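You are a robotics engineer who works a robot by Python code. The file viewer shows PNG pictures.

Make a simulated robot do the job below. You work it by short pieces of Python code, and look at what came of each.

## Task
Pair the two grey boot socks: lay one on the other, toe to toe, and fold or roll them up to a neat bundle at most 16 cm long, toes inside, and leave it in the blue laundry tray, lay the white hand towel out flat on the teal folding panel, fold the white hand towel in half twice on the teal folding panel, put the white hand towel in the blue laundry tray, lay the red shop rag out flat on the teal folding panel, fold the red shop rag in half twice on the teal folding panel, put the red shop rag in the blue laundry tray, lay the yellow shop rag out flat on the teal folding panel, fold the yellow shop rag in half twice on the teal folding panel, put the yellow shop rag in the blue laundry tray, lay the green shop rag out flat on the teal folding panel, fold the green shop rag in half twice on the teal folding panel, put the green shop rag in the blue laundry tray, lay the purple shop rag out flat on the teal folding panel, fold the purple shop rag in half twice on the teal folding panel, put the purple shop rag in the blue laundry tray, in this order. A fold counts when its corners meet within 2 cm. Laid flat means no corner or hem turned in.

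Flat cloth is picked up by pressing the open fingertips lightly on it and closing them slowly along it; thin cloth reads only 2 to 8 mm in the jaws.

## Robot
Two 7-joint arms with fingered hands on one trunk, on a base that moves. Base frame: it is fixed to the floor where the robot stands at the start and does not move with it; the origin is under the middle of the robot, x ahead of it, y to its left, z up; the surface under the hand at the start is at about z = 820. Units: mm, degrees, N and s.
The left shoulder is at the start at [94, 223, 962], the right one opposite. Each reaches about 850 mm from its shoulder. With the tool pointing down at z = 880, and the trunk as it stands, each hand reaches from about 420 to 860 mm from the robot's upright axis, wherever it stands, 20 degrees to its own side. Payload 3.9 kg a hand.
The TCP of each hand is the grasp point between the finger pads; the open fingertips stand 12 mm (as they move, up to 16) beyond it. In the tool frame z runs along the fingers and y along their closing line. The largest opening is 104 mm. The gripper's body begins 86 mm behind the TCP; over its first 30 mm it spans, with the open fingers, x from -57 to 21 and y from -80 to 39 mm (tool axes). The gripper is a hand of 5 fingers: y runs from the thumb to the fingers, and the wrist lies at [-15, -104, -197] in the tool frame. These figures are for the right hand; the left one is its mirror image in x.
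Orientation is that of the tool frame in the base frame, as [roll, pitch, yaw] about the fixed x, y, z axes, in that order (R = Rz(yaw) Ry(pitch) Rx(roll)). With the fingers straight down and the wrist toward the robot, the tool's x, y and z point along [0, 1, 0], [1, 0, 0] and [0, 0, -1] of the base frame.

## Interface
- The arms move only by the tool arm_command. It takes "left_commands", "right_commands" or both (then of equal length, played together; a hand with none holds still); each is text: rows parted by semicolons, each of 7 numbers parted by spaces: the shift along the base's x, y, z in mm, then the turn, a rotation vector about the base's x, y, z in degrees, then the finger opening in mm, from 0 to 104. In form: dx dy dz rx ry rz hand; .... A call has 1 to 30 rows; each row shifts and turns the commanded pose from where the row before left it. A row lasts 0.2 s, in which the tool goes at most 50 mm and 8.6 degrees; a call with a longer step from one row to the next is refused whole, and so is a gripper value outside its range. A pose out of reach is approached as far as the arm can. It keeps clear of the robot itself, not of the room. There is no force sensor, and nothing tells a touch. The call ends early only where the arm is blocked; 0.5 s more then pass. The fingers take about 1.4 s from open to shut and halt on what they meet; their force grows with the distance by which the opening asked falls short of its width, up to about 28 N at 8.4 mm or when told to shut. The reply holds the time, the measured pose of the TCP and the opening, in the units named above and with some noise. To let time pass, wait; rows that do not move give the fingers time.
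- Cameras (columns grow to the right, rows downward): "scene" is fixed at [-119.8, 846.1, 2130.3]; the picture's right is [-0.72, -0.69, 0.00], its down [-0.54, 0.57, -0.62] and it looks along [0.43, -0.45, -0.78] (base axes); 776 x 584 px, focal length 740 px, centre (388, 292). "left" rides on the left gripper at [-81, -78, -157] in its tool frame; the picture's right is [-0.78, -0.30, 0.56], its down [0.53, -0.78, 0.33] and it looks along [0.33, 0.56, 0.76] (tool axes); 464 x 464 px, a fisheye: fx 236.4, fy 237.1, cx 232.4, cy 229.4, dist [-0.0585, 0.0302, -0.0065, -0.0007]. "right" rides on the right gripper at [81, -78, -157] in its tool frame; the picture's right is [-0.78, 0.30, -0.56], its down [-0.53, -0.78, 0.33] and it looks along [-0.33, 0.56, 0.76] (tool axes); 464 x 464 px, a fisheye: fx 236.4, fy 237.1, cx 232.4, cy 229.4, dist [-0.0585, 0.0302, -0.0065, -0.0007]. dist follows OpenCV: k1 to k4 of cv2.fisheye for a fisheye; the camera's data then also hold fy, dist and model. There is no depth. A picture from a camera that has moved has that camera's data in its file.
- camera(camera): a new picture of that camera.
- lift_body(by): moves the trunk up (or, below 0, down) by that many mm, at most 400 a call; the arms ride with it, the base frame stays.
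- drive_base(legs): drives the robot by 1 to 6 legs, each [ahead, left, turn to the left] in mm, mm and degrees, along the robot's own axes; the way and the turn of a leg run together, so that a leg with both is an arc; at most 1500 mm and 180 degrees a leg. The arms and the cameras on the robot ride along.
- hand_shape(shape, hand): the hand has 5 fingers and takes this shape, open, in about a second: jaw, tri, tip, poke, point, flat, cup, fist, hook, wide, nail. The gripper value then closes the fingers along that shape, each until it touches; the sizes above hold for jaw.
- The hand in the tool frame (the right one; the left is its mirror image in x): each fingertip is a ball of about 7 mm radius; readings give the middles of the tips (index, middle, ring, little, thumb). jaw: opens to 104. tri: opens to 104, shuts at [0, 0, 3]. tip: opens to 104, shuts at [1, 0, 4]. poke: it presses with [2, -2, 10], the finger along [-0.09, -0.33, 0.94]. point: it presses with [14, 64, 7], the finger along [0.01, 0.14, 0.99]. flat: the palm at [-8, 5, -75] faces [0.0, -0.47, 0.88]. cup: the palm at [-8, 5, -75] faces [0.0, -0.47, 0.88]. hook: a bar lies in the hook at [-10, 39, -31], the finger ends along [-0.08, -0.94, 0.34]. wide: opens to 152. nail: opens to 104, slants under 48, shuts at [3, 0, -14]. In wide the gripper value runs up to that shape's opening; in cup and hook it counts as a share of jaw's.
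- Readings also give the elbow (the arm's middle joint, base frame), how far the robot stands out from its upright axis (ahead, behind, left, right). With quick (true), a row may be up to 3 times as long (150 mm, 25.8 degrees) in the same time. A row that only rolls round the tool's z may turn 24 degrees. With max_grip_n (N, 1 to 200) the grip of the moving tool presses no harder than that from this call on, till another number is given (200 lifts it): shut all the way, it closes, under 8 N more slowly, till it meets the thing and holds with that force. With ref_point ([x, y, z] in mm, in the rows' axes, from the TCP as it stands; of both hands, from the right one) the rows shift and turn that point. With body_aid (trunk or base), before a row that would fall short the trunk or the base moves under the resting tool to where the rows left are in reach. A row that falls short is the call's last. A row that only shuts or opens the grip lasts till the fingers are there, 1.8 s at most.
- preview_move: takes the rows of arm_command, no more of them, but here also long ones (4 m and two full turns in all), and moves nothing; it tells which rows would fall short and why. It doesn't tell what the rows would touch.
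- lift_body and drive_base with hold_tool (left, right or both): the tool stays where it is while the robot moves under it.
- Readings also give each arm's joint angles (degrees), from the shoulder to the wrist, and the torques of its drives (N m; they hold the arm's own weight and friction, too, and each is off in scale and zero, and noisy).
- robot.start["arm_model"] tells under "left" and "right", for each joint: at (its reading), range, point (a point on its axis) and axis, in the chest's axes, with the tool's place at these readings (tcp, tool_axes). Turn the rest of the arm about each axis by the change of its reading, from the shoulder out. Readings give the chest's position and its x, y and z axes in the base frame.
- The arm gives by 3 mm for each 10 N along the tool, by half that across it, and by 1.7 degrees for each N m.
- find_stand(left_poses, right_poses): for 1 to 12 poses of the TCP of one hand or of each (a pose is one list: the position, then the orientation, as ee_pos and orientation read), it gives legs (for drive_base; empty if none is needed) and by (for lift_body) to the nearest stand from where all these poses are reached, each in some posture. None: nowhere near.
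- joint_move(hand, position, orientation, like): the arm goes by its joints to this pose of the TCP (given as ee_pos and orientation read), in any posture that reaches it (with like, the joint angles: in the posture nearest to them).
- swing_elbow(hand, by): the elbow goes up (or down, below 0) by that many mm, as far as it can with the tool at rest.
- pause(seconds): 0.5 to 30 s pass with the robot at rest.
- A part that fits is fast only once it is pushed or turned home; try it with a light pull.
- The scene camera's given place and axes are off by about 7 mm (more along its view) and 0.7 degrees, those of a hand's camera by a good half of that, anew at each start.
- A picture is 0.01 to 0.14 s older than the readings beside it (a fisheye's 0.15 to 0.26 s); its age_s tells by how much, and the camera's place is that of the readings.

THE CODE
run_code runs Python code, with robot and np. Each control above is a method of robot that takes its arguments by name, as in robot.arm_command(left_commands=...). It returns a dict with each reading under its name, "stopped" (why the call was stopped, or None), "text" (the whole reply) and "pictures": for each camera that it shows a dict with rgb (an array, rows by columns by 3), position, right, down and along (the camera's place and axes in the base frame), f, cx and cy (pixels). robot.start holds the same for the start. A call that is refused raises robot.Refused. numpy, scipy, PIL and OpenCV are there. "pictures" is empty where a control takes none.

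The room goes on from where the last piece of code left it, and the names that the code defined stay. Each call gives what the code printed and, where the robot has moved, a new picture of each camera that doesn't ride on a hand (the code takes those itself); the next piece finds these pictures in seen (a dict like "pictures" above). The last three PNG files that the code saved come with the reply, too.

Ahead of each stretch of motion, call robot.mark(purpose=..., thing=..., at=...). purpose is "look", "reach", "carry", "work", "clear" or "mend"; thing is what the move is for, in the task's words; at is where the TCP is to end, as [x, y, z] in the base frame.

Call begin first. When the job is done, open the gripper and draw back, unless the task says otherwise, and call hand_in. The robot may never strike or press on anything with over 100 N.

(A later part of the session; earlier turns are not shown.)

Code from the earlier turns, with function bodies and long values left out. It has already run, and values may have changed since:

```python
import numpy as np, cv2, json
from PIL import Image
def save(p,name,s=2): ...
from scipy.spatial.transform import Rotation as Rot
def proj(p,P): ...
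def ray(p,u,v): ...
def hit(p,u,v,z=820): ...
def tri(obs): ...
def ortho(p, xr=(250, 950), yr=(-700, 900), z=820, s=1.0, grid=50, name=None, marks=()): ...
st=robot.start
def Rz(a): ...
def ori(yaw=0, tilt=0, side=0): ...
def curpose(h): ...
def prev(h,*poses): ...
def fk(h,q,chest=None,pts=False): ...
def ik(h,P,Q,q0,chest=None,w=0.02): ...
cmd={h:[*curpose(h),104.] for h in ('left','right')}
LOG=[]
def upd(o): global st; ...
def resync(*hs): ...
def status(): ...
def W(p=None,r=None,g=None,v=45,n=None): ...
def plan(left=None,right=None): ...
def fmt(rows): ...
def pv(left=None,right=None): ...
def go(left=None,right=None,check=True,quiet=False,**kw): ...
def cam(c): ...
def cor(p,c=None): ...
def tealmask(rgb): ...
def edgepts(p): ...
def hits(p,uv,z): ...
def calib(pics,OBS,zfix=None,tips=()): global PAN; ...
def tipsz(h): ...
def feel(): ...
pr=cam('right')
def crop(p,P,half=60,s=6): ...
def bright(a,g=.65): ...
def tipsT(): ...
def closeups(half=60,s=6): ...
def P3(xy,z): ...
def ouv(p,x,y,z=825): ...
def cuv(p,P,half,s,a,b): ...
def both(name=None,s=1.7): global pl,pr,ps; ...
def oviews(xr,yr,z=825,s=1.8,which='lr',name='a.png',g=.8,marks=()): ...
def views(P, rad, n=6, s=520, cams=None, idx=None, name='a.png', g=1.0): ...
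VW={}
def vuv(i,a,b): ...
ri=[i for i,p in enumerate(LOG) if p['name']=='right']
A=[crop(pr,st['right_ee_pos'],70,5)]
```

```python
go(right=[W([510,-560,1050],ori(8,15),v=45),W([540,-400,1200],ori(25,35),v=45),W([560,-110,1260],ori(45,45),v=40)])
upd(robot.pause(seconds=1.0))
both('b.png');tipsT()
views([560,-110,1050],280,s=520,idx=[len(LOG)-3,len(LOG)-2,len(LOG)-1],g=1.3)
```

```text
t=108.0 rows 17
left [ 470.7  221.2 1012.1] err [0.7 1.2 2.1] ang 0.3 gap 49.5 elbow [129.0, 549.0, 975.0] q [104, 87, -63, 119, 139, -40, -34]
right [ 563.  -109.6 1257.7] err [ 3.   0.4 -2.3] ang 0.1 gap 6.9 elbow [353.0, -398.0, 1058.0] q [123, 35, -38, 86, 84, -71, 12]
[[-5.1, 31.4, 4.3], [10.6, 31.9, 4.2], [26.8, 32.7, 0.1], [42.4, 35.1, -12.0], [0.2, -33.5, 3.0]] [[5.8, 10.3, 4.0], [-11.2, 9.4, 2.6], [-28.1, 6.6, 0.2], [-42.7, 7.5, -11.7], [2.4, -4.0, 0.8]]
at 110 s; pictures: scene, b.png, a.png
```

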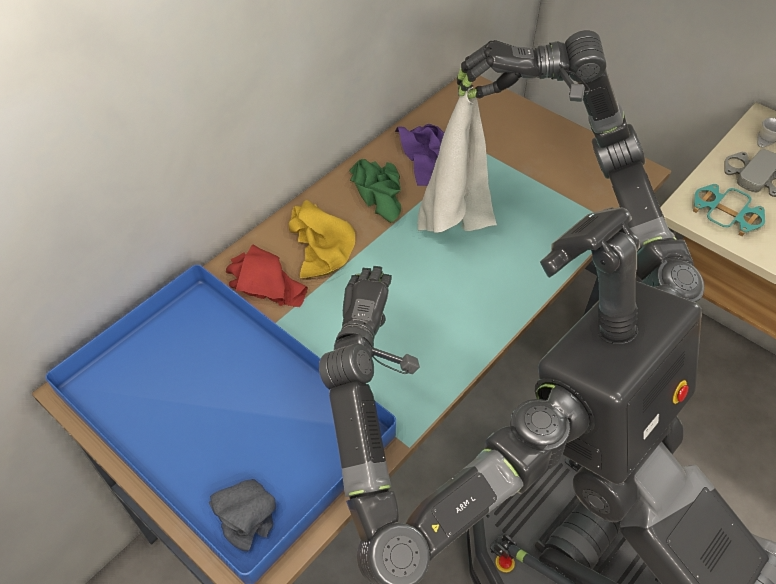

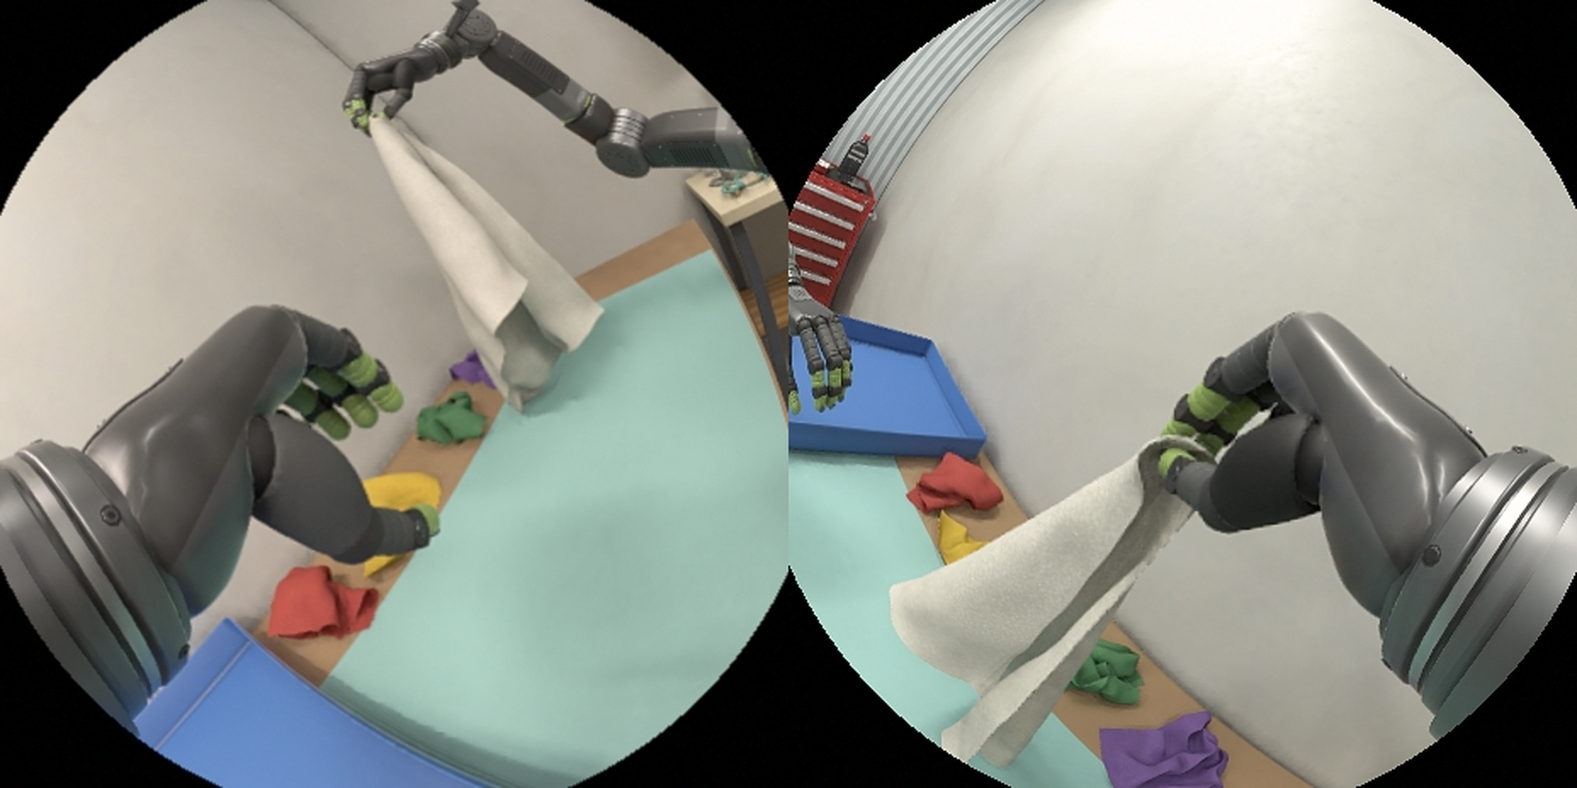

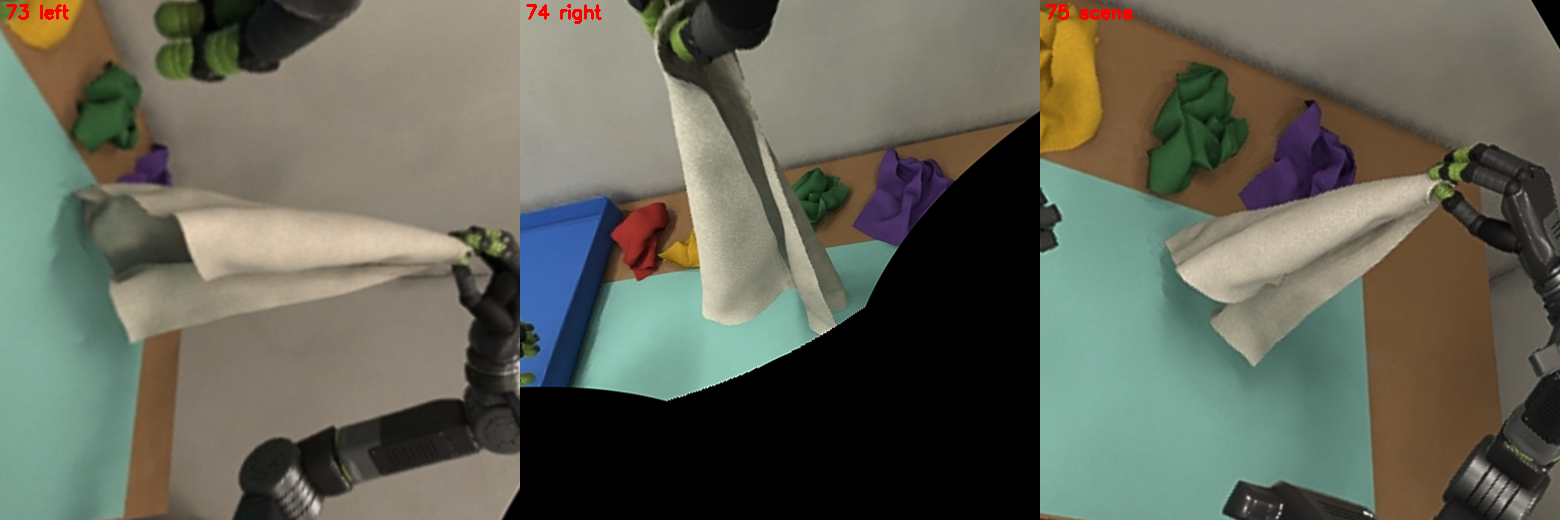

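```python
def views(P,rad,s=520,idx=None,name='a.png',g=1.0,up=None,k=None):
    out=[];idx=idx or [len(LOG)-3,len(LOG)-2,len(LOG)-1]
    for i in idx:
        p=cor(LOG[i]);d=np.array(P,float)-p['position'];D=np.linalg.norm(d);d/=D
        u_=np.array(up if up is not None else [0.15,0,1.],float);r=np.cross(d,u_);r/=np.linalg.norm(r);dn=np.cross(d,r)
        t=(np.arange(s)+.5-s/2)/(s/2)*rad;U,V=np.meshgrid(t,t)
        X=np.array(P)+U[...,None]*r+V[...,None]*dn;uv=proj(p,X).astype(np.float32)
        im=cv2.remap(p['rgb'],uv[...,0],uv[...,1],cv2.INTER_CUBIC);im=bright(im,g).copy()
        cv2.putText(im,'%d %s'%(i%len(LOG),p['name']),(5,18),0,.6,(255,0,0),2);out.append(im)
        VW[i%len(LOG)]=(p,np.array(P,float),r,dn,rad,s)
    k=k or (3 if len(out)>4 or (len(out)==3 and s<=540) else 2)
    while len(out)%k: out.append(np.zeros_like(out[0]))
    Image.fromarray(np.vstack([np.hstack(out[j:j+k]) for j in range(0,len(out),k)])).save(name)
views([560,-110,950],170,s=780,g=1.4)
```

```text
at 110 s; pictures: a.png
```

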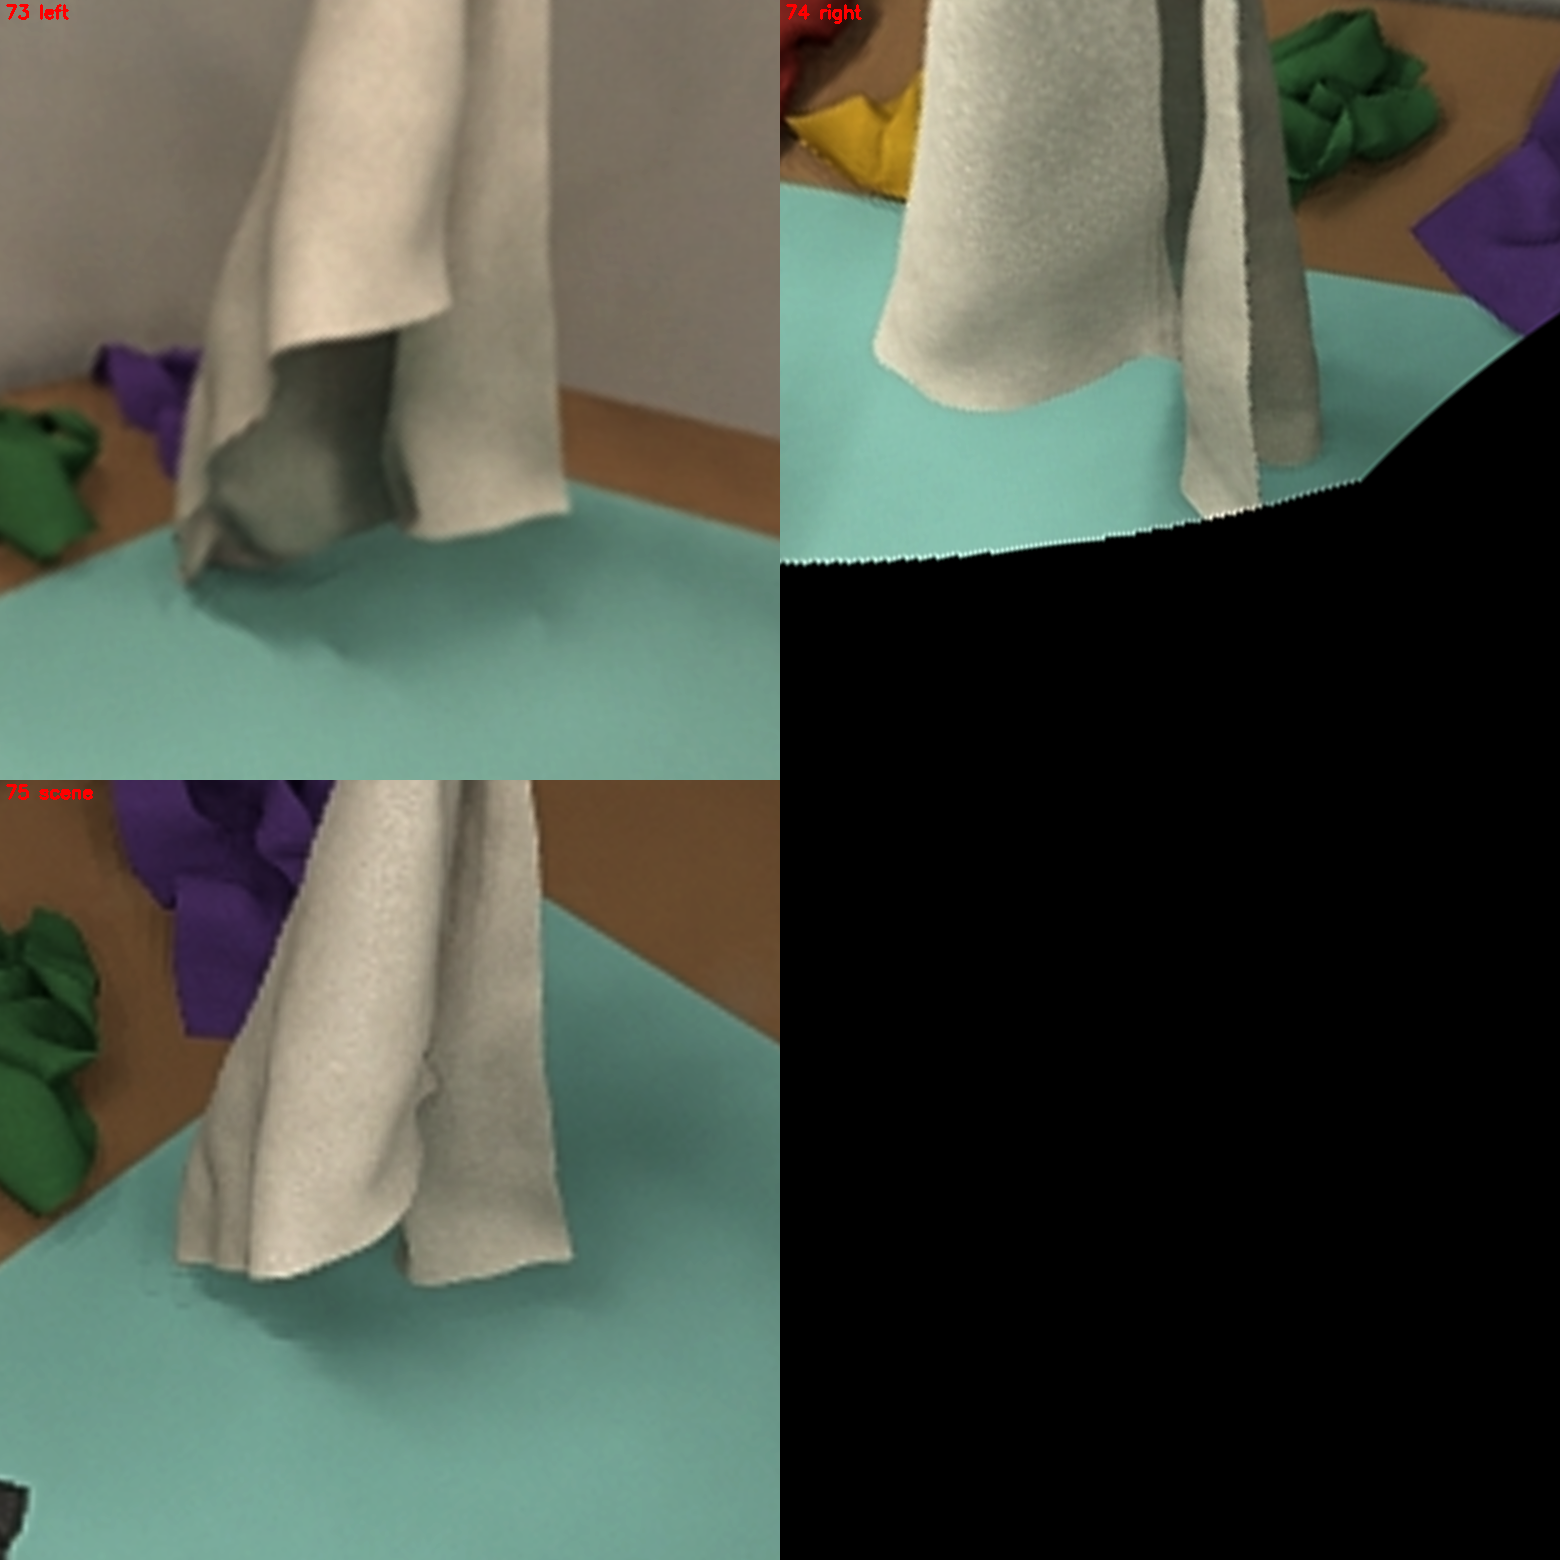

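```python
H=np.array(st['right_ee_pos'])
for n,o in [('free corner',[vuv(73,570,511),vuv(75,573,1257)]),('its fold',[vuv(73,425,540),vuv(75,420,1285)]),('short',[vuv(73,449,307),vuv(75,415,1195),vuv(74,1000,408)]),('short left',[vuv(73,272,355),vuv(75,255,1278),vuv(74,876,350)]),('low',[vuv(73,187,583),vuv(75,180,1260)]),('tuck',[vuv(75,430,1080),vuv(74,1175,345)])]:
    X,e=tri(o);print(n,X,e,np.linalg.norm(X-H).round())
views(H,60,s=520,g=1.2)
```

```text
free corner [ 494.5 -173.1  898.5] [3.0, 3.0] 370.0
its fold [ 539.3 -120.7  883.4] [1.5, 1.5] 374.0
short [ 511.9  -61.4 1003.4] [1.9, 2.3, 1.7] 263.0
short left [535.5   7.1 985. ] [4.5, 1.6, 3.2] 296.0
low [649.4 -88.  834.6] [4.1, 4.1] 431.0
tuck [ 551.5 -116.7 1007.2] [0.4, 0.4] 250.0
at 110 s; pictures: a.png
```

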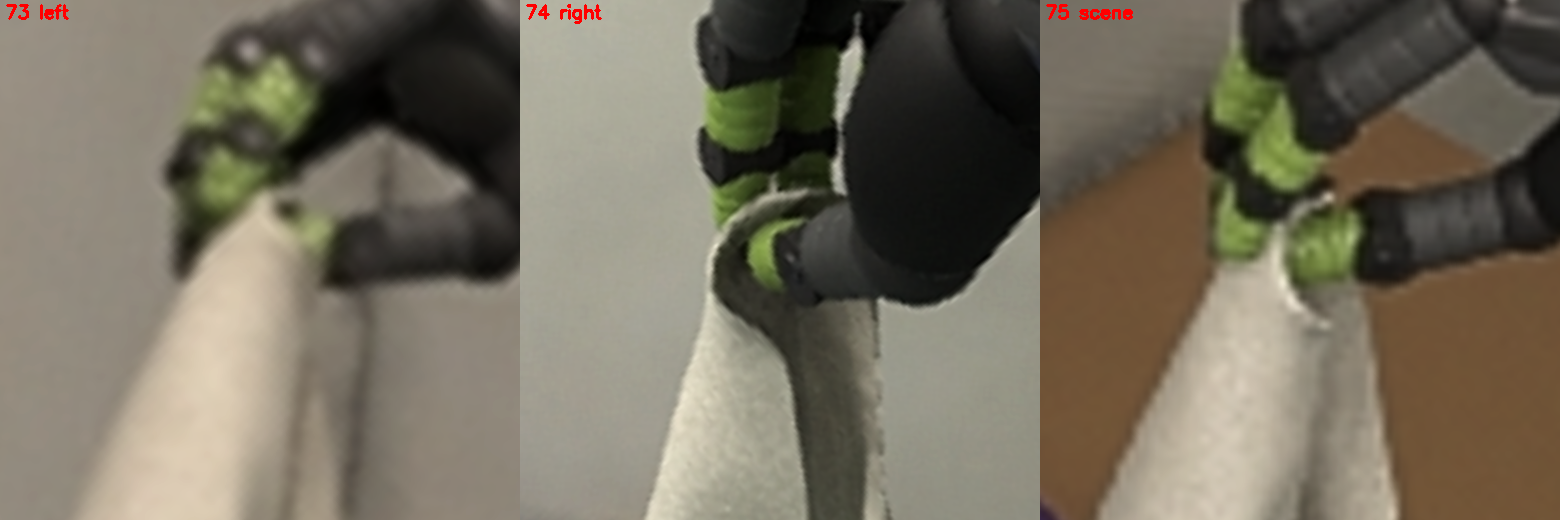

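```python
def hs(h,heading,pitch=0,roll=90):
    sg=-1 if h=='left' else 1
    return Rz(heading)*Rot.from_euler('y',pitch,degrees=True)*Rot.from_euler('x',sg*roll,degrees=True)*ori(0,90)
def ikp(h,P,Q):
    q,e=ik(h,np.array(P,float),Q,np.array(st[h+'_joint angles'],float));pts=fk(h,q,pts=True)[2]
    return 'e%.0f q%s elbow %s wrist %s'%(e,q.round().astype(int).tolist(),pts[3].round().tolist(),pts[5].round().tolist())
for P,y,t in [([620,-100,1320],-15,45),([640,-150,1320],-25,45),([620,-60,1320],-25,45),([640,-100,1320],-35,45)]:
    print(P,y,ikp('right',P,ori(y,t)),pv(right=[W(P,ori(y,t))]))
for P,hd,pi in [([540,-60,960],-30,0),([540,-60,960],-45,0),([540,-60,960],-45,20),([540,-20,960],-30,20),([560,-100,960],-40,20)]:
    print(P,hd,pi,ikp('left',P,hs('left',hd,pi)),pv(left=[W(P,hs('left',hd,pi))]))
```

```text
[620, -100, 1320] -15 e0 q[146, 11, -65, 65, 37, -95, 49] elbow [336.0, -268.0, 1179.0] wrist [410.0, -59.0, 1386.0] every row is in reach
[640, -150, 1320] -25 e0 q[147, 12, -69, 60, 32, -96, 49] elbow [335.0, -269.0, 1179.0] wrist [440.0, -73.0, 1386.0] every row is in reach
[620, -60, 1320] -25 e0 q[151, -1, -72, 52, 34, -99, 54] elbow [322.0, -199.0, 1197.0] wrist [420.0, 17.0, 1386.0] every row is in reach
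[640, -100, 1320] -35 e0 q[151, -3, -77, 41, 32, -98, 54] elbow [321.0, -184.0, 1196.0] wrist [457.0, 10.0, 1386.0] every row is in reach
[540, -60, 960] -30 0 e0 q[57, -9, -57, 118, 131, 95, -49] elbow [307.0, 159.0, 727.0] wrist [317.0, -52.0, 945.0] left hand would fall short: row 8 (row 8: joint 4 at its end (1 is at the shoulder); short by 21.0 mm and 8.0 degrees; another posture of the arm reaches the last pose; with body_aid the robot looks for a place from which the rows are in reach)
[540, -60, 960] -45 0 e0 q[70, 9, -63, 126, 156, 93, -35] elbow [358.0, 256.0, 777.0] wrist [327.0, 6.0, 945.0] every row is in reach
[540, -60, 960] -45 20 e0 q[68, -5, -48, 124, 163, 106, -66] elbow [352.0, 181.0, 771.0] wrist [331.0, 1.0, 1013.0] every row is in reach
[540, -20, 960] -30 20 e0 q[66, -9, -48, 123, 146, 114, -68] elbow [341.0, 156.0, 764.0] wrist [323.0, -15.0, 1013.0] left hand would fall short: row 7, 8, 9, 10, 11 (row 7: joint 4 at its end (1 is at the shoulder); short by 13.0 mm and 6.0 degrees; another posture of the arm reaches the last pose; with body_aid the robot looks for a place from which the rows are in reach)
[560, -100, 960] -40 20 e0 q[76, -7, -56, 112, 163, 108, -54] elbow [374.0, 166.0, 810.0] wrist [347.0, -58.0, 1013.0] every row is in reach
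at 115 s; pictures: scene
```

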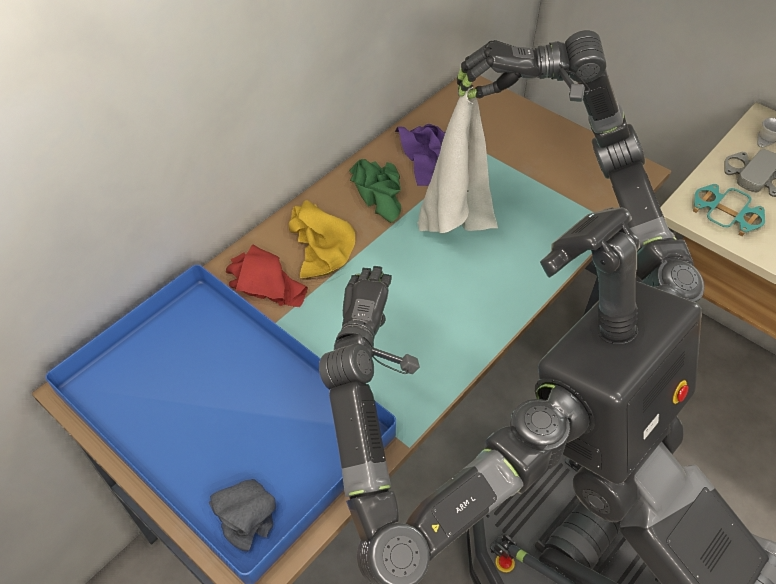

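```python
def simpath(h,ws,q=None,show=True):
    out,cur=plan(**{h:ws});q=np.array(st[h+'_joint angles'] if q is None else q,float);p,r,_=cmd[h];p=p.copy();mz=1e9;me=0;mw=1e9
    for row in out[h]:
        p=p+row[:3];r=Rot.from_rotvec(row[3:6],degrees=True)*r
        q,e=ik(h,p,r,q,w=.03);pts=fk(h,q,pts=True)[2];mz=min(mz,pts[3][2]);me=max(me,e);mw=min(mw,pts[5][2])
    if show: print(h,'maxerr %.0f min elbow z %.0f min wrist z %.0f'%(me,mz,mw),'q',q.round().astype(int).tolist(),'elbow',pts[3].round().tolist(),'wrist',pts[5].round().tolist())
    return q
for hd,pi in [(22,30),(30,20),(35,35)]:
    ws=[W([600,-130,1310],hs('right',hd,pi))];simpath('right',ws);print(pv(right=ws))
for hd,pi in [(-75,35),(-90,35),(-65,40),(-90,15)]:
    ws=[W([560,20,1000],hs('left',hd,pi)),W([580,-50,960])];simpath('left',ws);print(pv(left=ws))
```

```text
right maxerr 0 min elbow z 1057 min wrist z 1316 q [141, 13, -51, 69, 35, -114, 114] elbow [351.0, -281.0, 1157.0] wrist [396.0, -100.0, 1396.0]
every row is in reach
right maxerr 0 min elbow z 1054 min wrist z 1309 q [134, 19, -45, 82, 35, -108, 118] elbow [365.0, -315.0, 1120.0] wrist [383.0, -135.0, 1363.0]
every row is in reach
right maxerr 0 min elbow z 1060 min wrist z 1325 q [142, 17, -50, 67, 47, -109, 104] elbow [344.0, -301.0, 1159.0] wrist [401.0, -142.0, 1411.0]
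every row is in reach
left maxerr 0 min elbow z 973 min wrist z 1061 q [110, 31, -76, 113, 49, -64, 124] elbow [381.0, 376.0, 988.0] wrist [435.0, 87.0, 1061.0]
every row is in reach
left maxerr 0 min elbow z 973 min wrist z 1061 q [115, 35, -82, 106, 67, -44, 104] elbow [367.0, 397.0, 1005.0] wrist [476.0, 120.0, 1061.0]
every row is in reach
left maxerr 0 min elbow z 973 min wrist z 1075 q [113, 25, -76, 112, 47, -79, 131] elbow [393.0, 345.0, 1004.0] wrist [417.0, 52.0, 1075.0]
every row is in reach
left maxerr 0 min elbow z 941 min wrist z 997 q [101, 39, -76, 110, 50, -29, 120] elbow [355.0, 417.0, 941.0] wrist [476.0, 144.0, 997.0]
every row is in reach
at 115 s; pictures: scene
```

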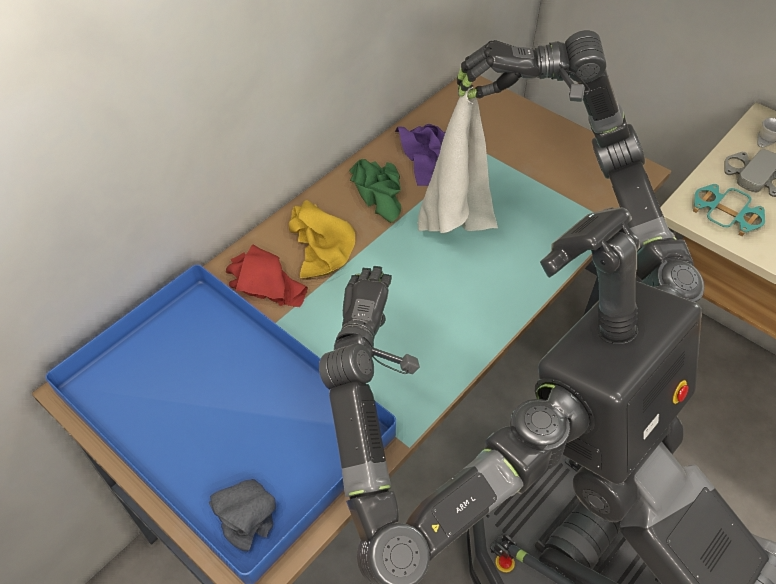

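```python
robot.mark(purpose='reach',thing='white hand towel',at=[570,-50,960])
go(right=[W([585,-120,1320],None,v=30),W([600,-130,1325],hs('right',28,22))],left=[W([480,200,1010]),W([540,110,1010],hs('left',-75,35),50)])
upd(robot.pause(seconds=1.0))
both('b.png');views([590,-110,1010],170,s=780,g=1.4)
```

```text
t=119.1 rows 16
left [ 540.9  111.5 1009.4] err [ 0.9  1.5 -0.6] ang 0.3 gap 49.5 elbow [266.0, 498.0, 1007.0] q [120, 61, -74, 123, 74, -57, 107]
right [ 602.4 -129.1 1325.5] err [2.4 0.9 0.5] ang 0.6 gap 6.9 elbow [352.0, -310.0, 1150.0] q [141, 18, -51, 75, 39, -107, 118]
at 121 s; pictures: scene, b.png, a.png
```

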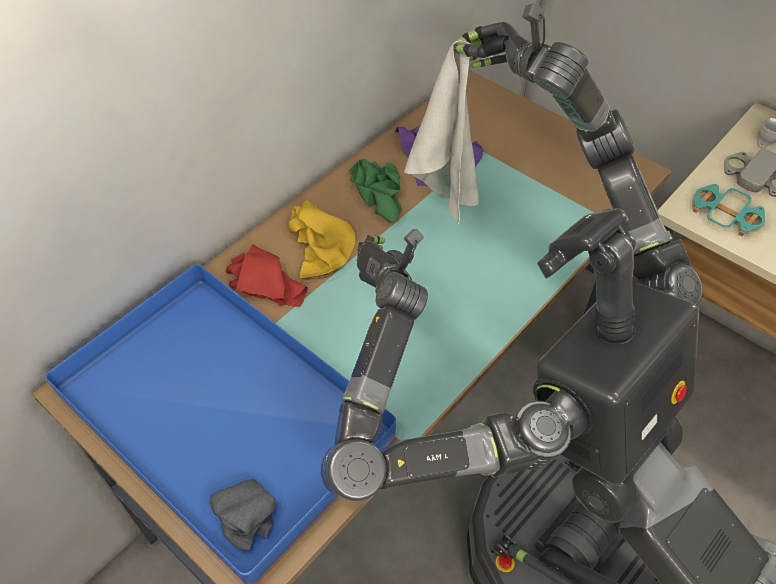

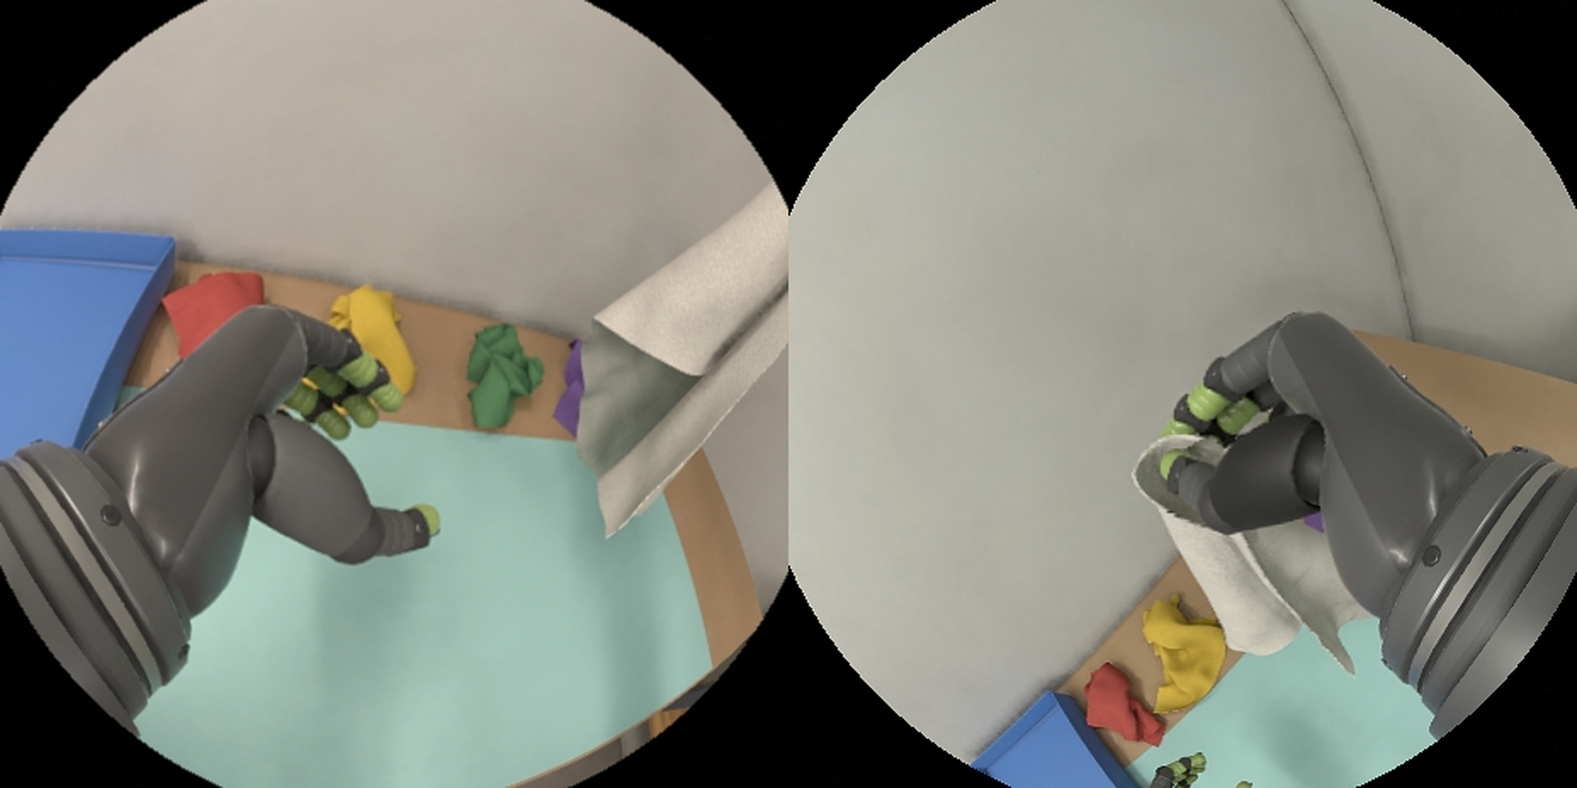

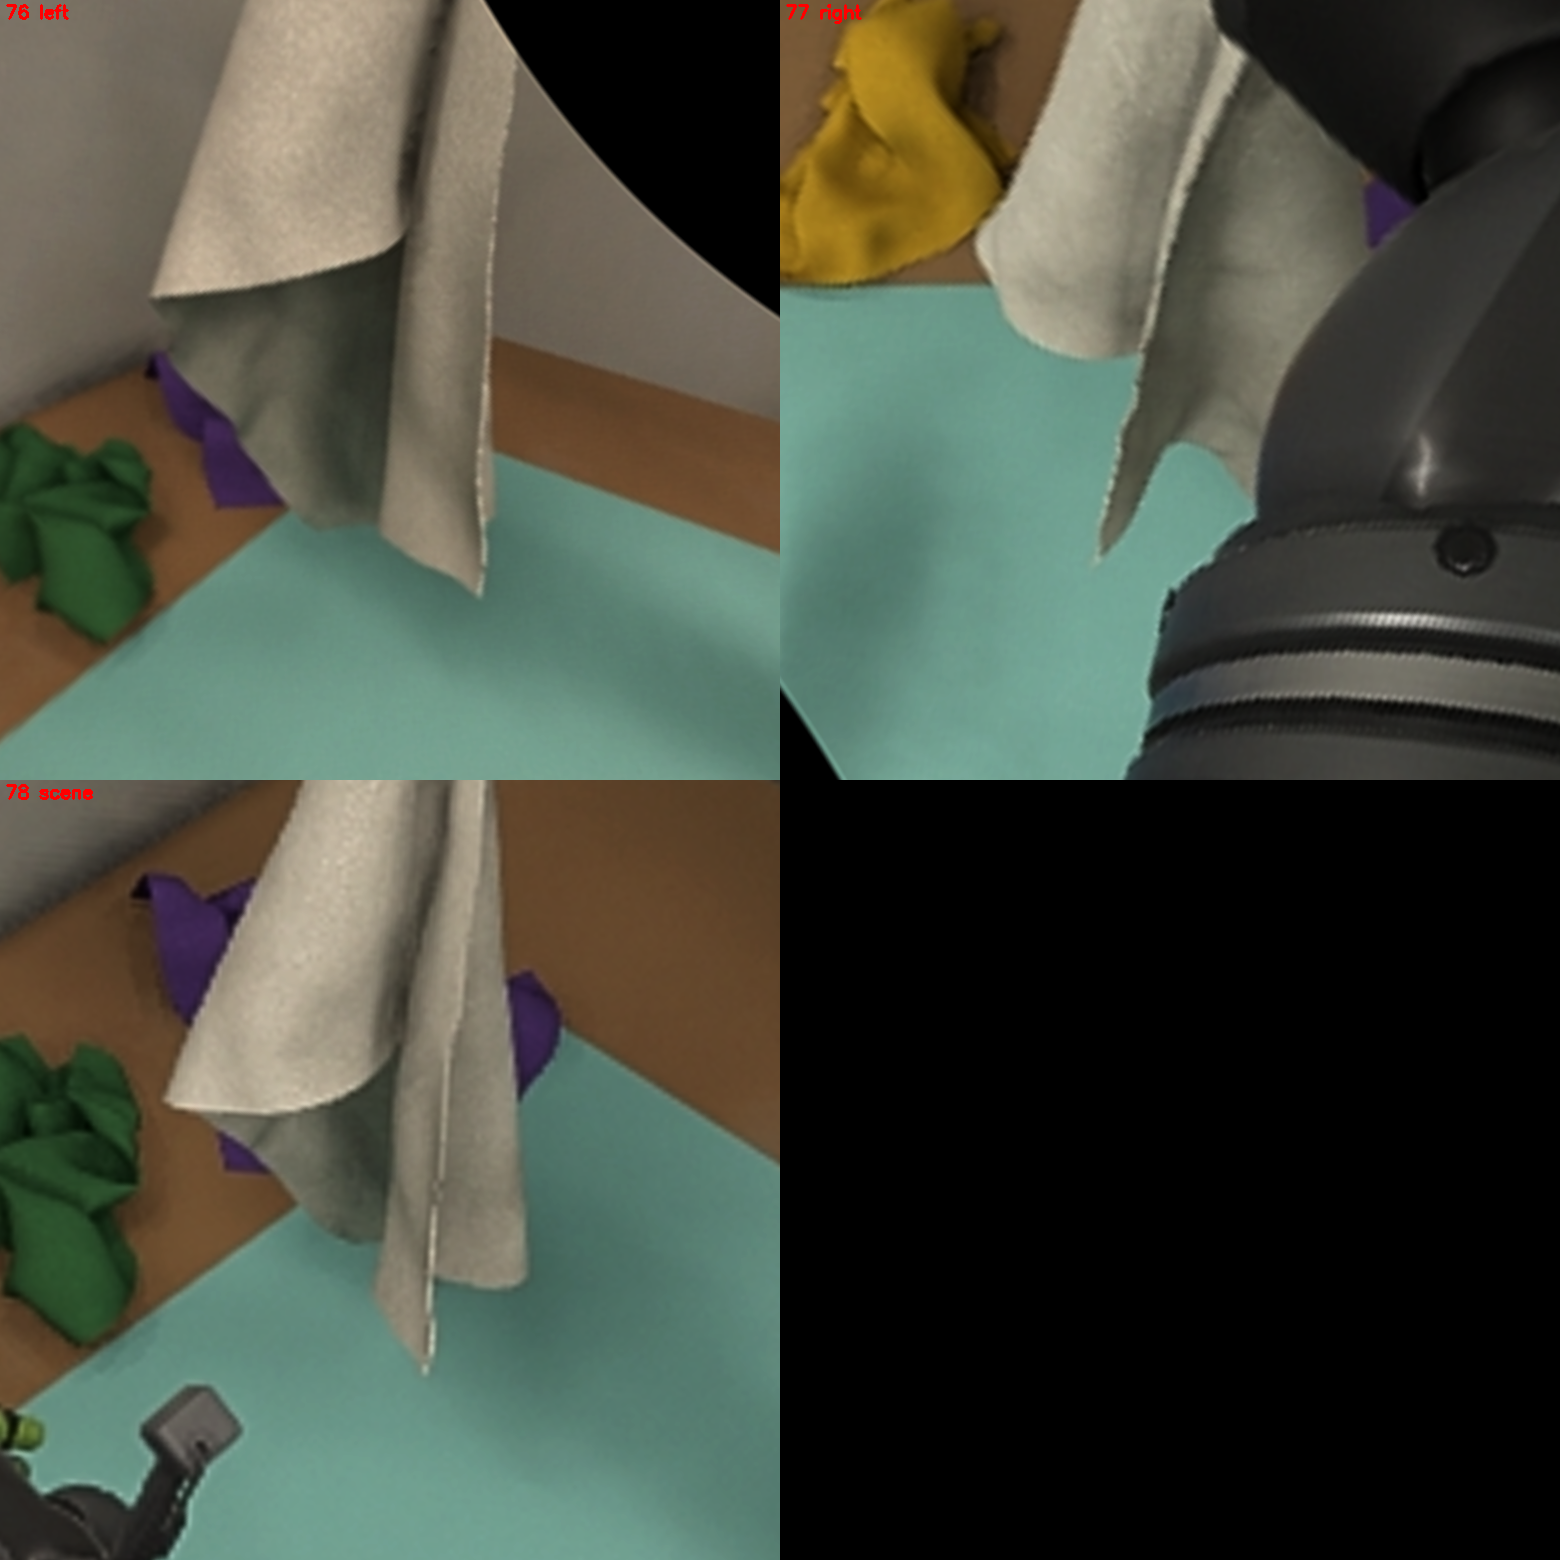

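```python
print(tri([vuv(76,481,597),vuv(77,1098,562),vuv(78,426,1374)]))
print(tri([vuv(76,381,535),vuv(77,1180,443),vuv(78,375,1295)]))
both();views([545,-80,970],70,s=520,g=1.4)
```

```text
(array([522.5, -76.7, 954.7]), [2.5, 2.7, 5.0])
(array([ 586.2, -113.8,  931.3]), [1.0, 2.4, 3.2])
at 123 s; pictures: a.png
```

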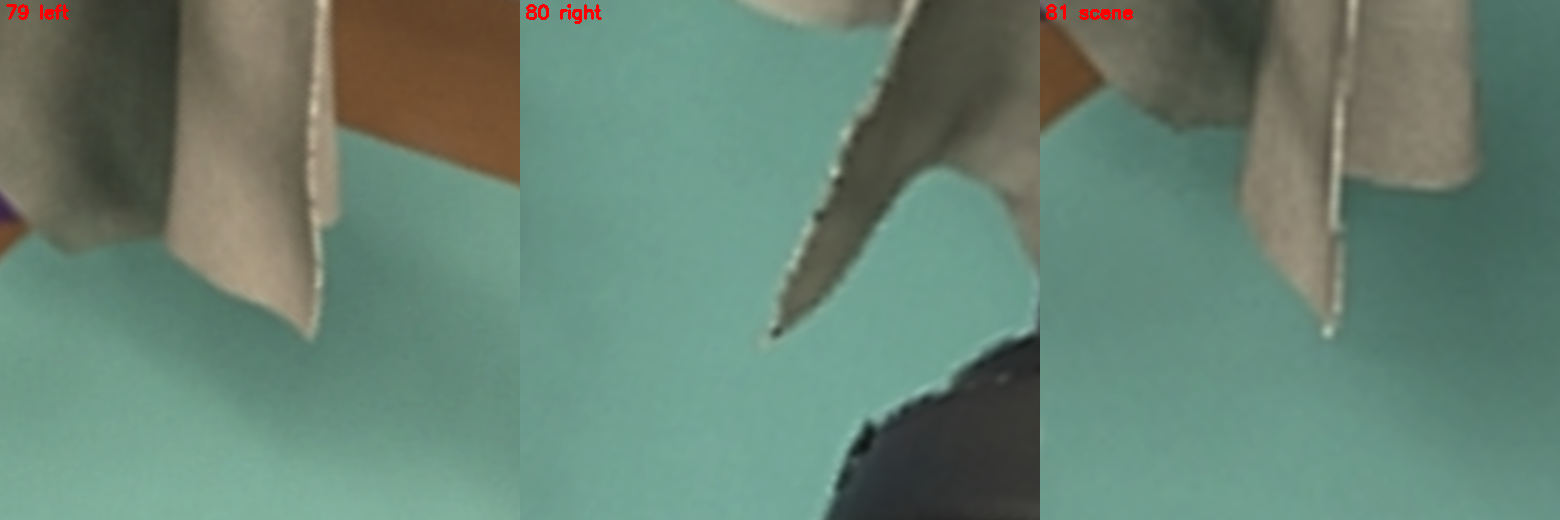

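```python
print(tri([vuv(79,312,340),vuv(80,770,340),vuv(81,1328,336)]))
Q=hs('left',-60,32);G=np.array([541,-89,967.])
ws=[W(G+[-45,40,18],Q,46,v=40),W(G,v=20)];simpath('left',ws)
go(left=ws);both('b.png');views(G,70,s=520,g=1.2)
```

```text
(array([527.3, -80. , 951.5]), [1.4, 2.3, 3.6])
left maxerr 0 min elbow z 1012 min wrist z 1059 q [122, 19, -84, 119, 42, -84, 154] elbow [401.0, 311.0, 1041.0] wrist [363.0, 11.0, 1059.0]
t=126.3 rows 9
left [540.5 -87.3 967.8] err [-0.5  1.7  0.8] ang 0.1 gap 46.0 elbow [398.0, 310.0, 1040.0] q [120, 19, -84, 120, 42, -85, 154]
right [ 603.5 -133.3 1325.2] err [ 3.5 -3.3  0.2] ang 0.4 gap 6.9 elbow [349.0, -310.0, 1150.0] q [140, 18, -51, 76, 39, -107, 118]
at 126 s; pictures: scene, b.png, a.png
```

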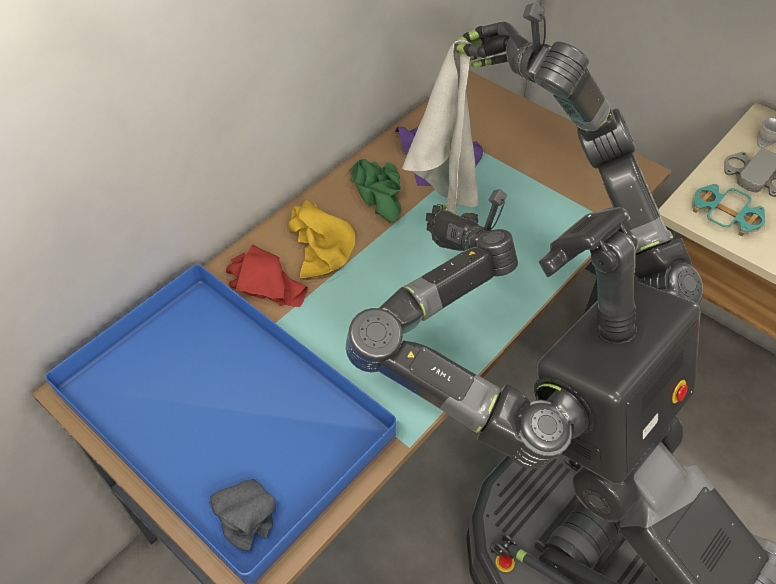

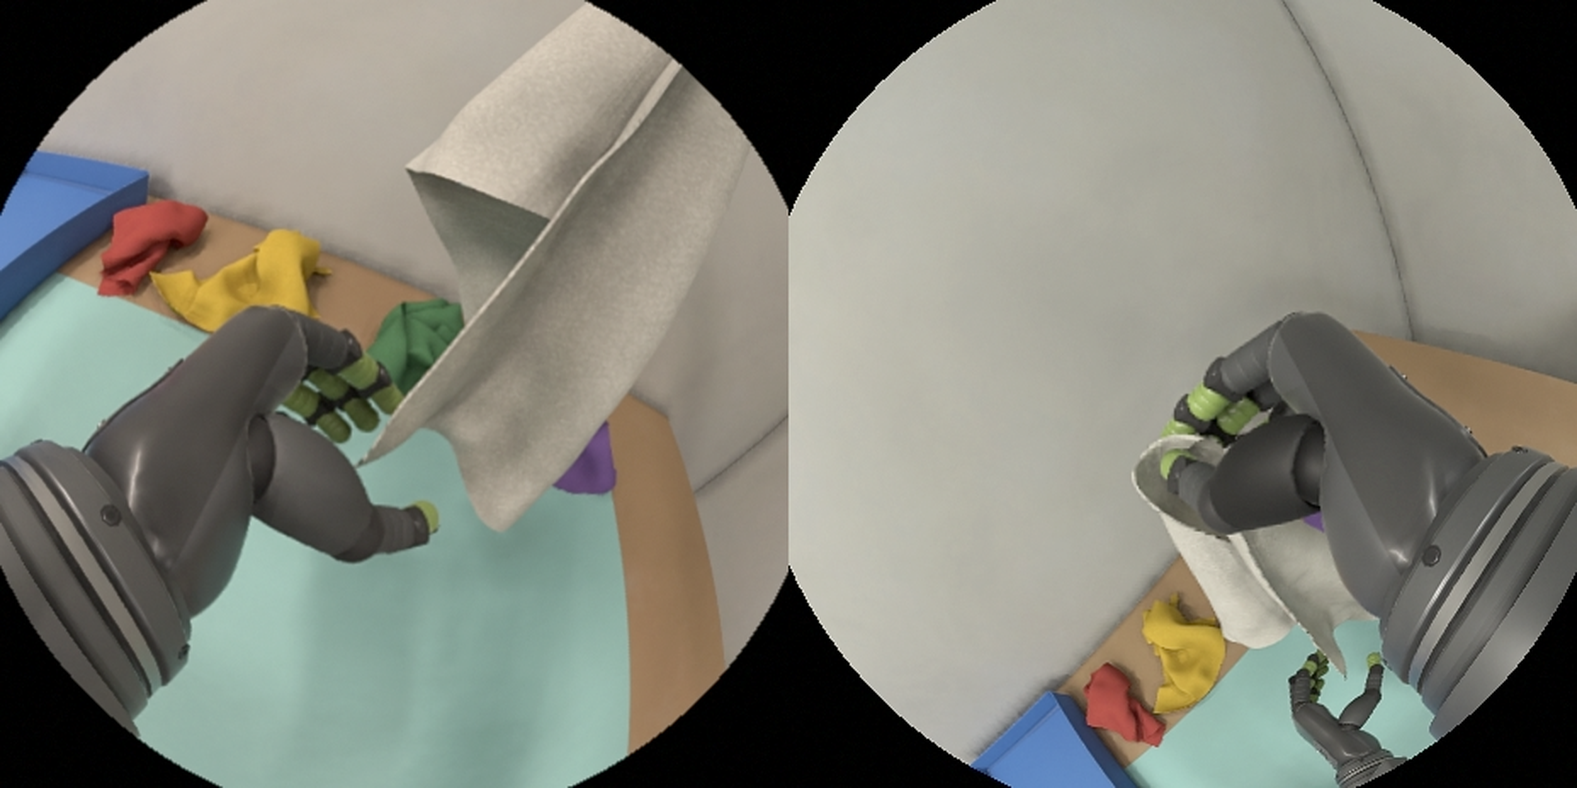

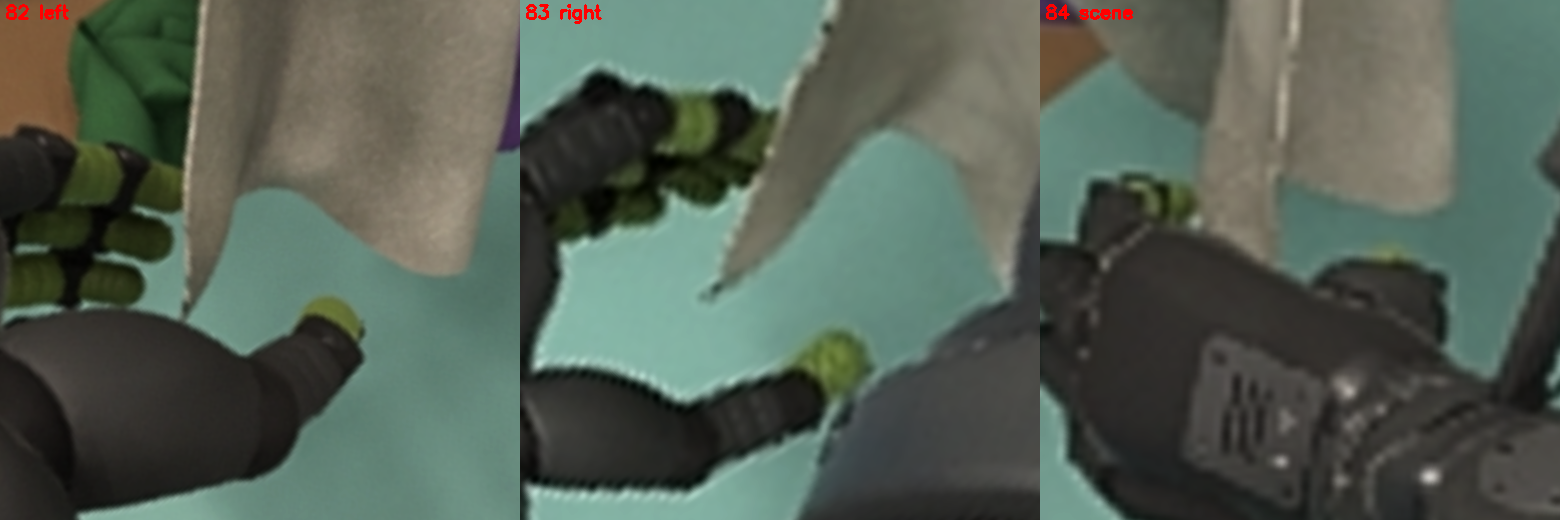

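```python
C,e=tri([vuv(82,186,316),vuv(83,705,297)]);print(C,e)
p,r=curpose('left');print('in tool',r.inv().apply(C-p).round(1))
G=C+20*np.array([.82,-.5,-.25])+22*np.array([.2,-.14,.97]);print(G)
go(left=[W(G,v=10),W(g=0,n=4),W(n=2)],max_grip_n=12);tipsT();both('b.png')
```

```text
[528.9 -68.3 964.9] [2.9, 2.9]
in tool [ 14.2  -0.5 -17.4]
[549.7  -81.38 981.24]
t=130.2 rows 8
left [549.6 -78.3 980.1] err [-0.1  3.1 -1.1] ang 0.1 gap 0.1 elbow [393.0, 323.0, 1044.0] q [121, 21, -82, 118, 43, -84, 151]
right [ 603.6 -133.1 1325.2] err [ 3.6 -3.1  0.2] ang 0.4 gap 6.9 elbow [349.0, -310.0, 1150.0] q [140, 18, -51, 76, 39, -107, 118]
[[-7.2, 4.7, 5.3], [12.2, 6.0, 5.6], [27.4, 0.5, 0.0], [42.3, 1.2, -12.1], [0.0, -8.9, 4.2]] [[5.8, 10.3, 4.0], [-11.4, 7.3, 3.6], [-28.1, 6.6, 0.2], [-42.7, 7.5, -11.7], [1.3, -3.6, -0.6]]
at 131 s; pictures: scene, b.png
```

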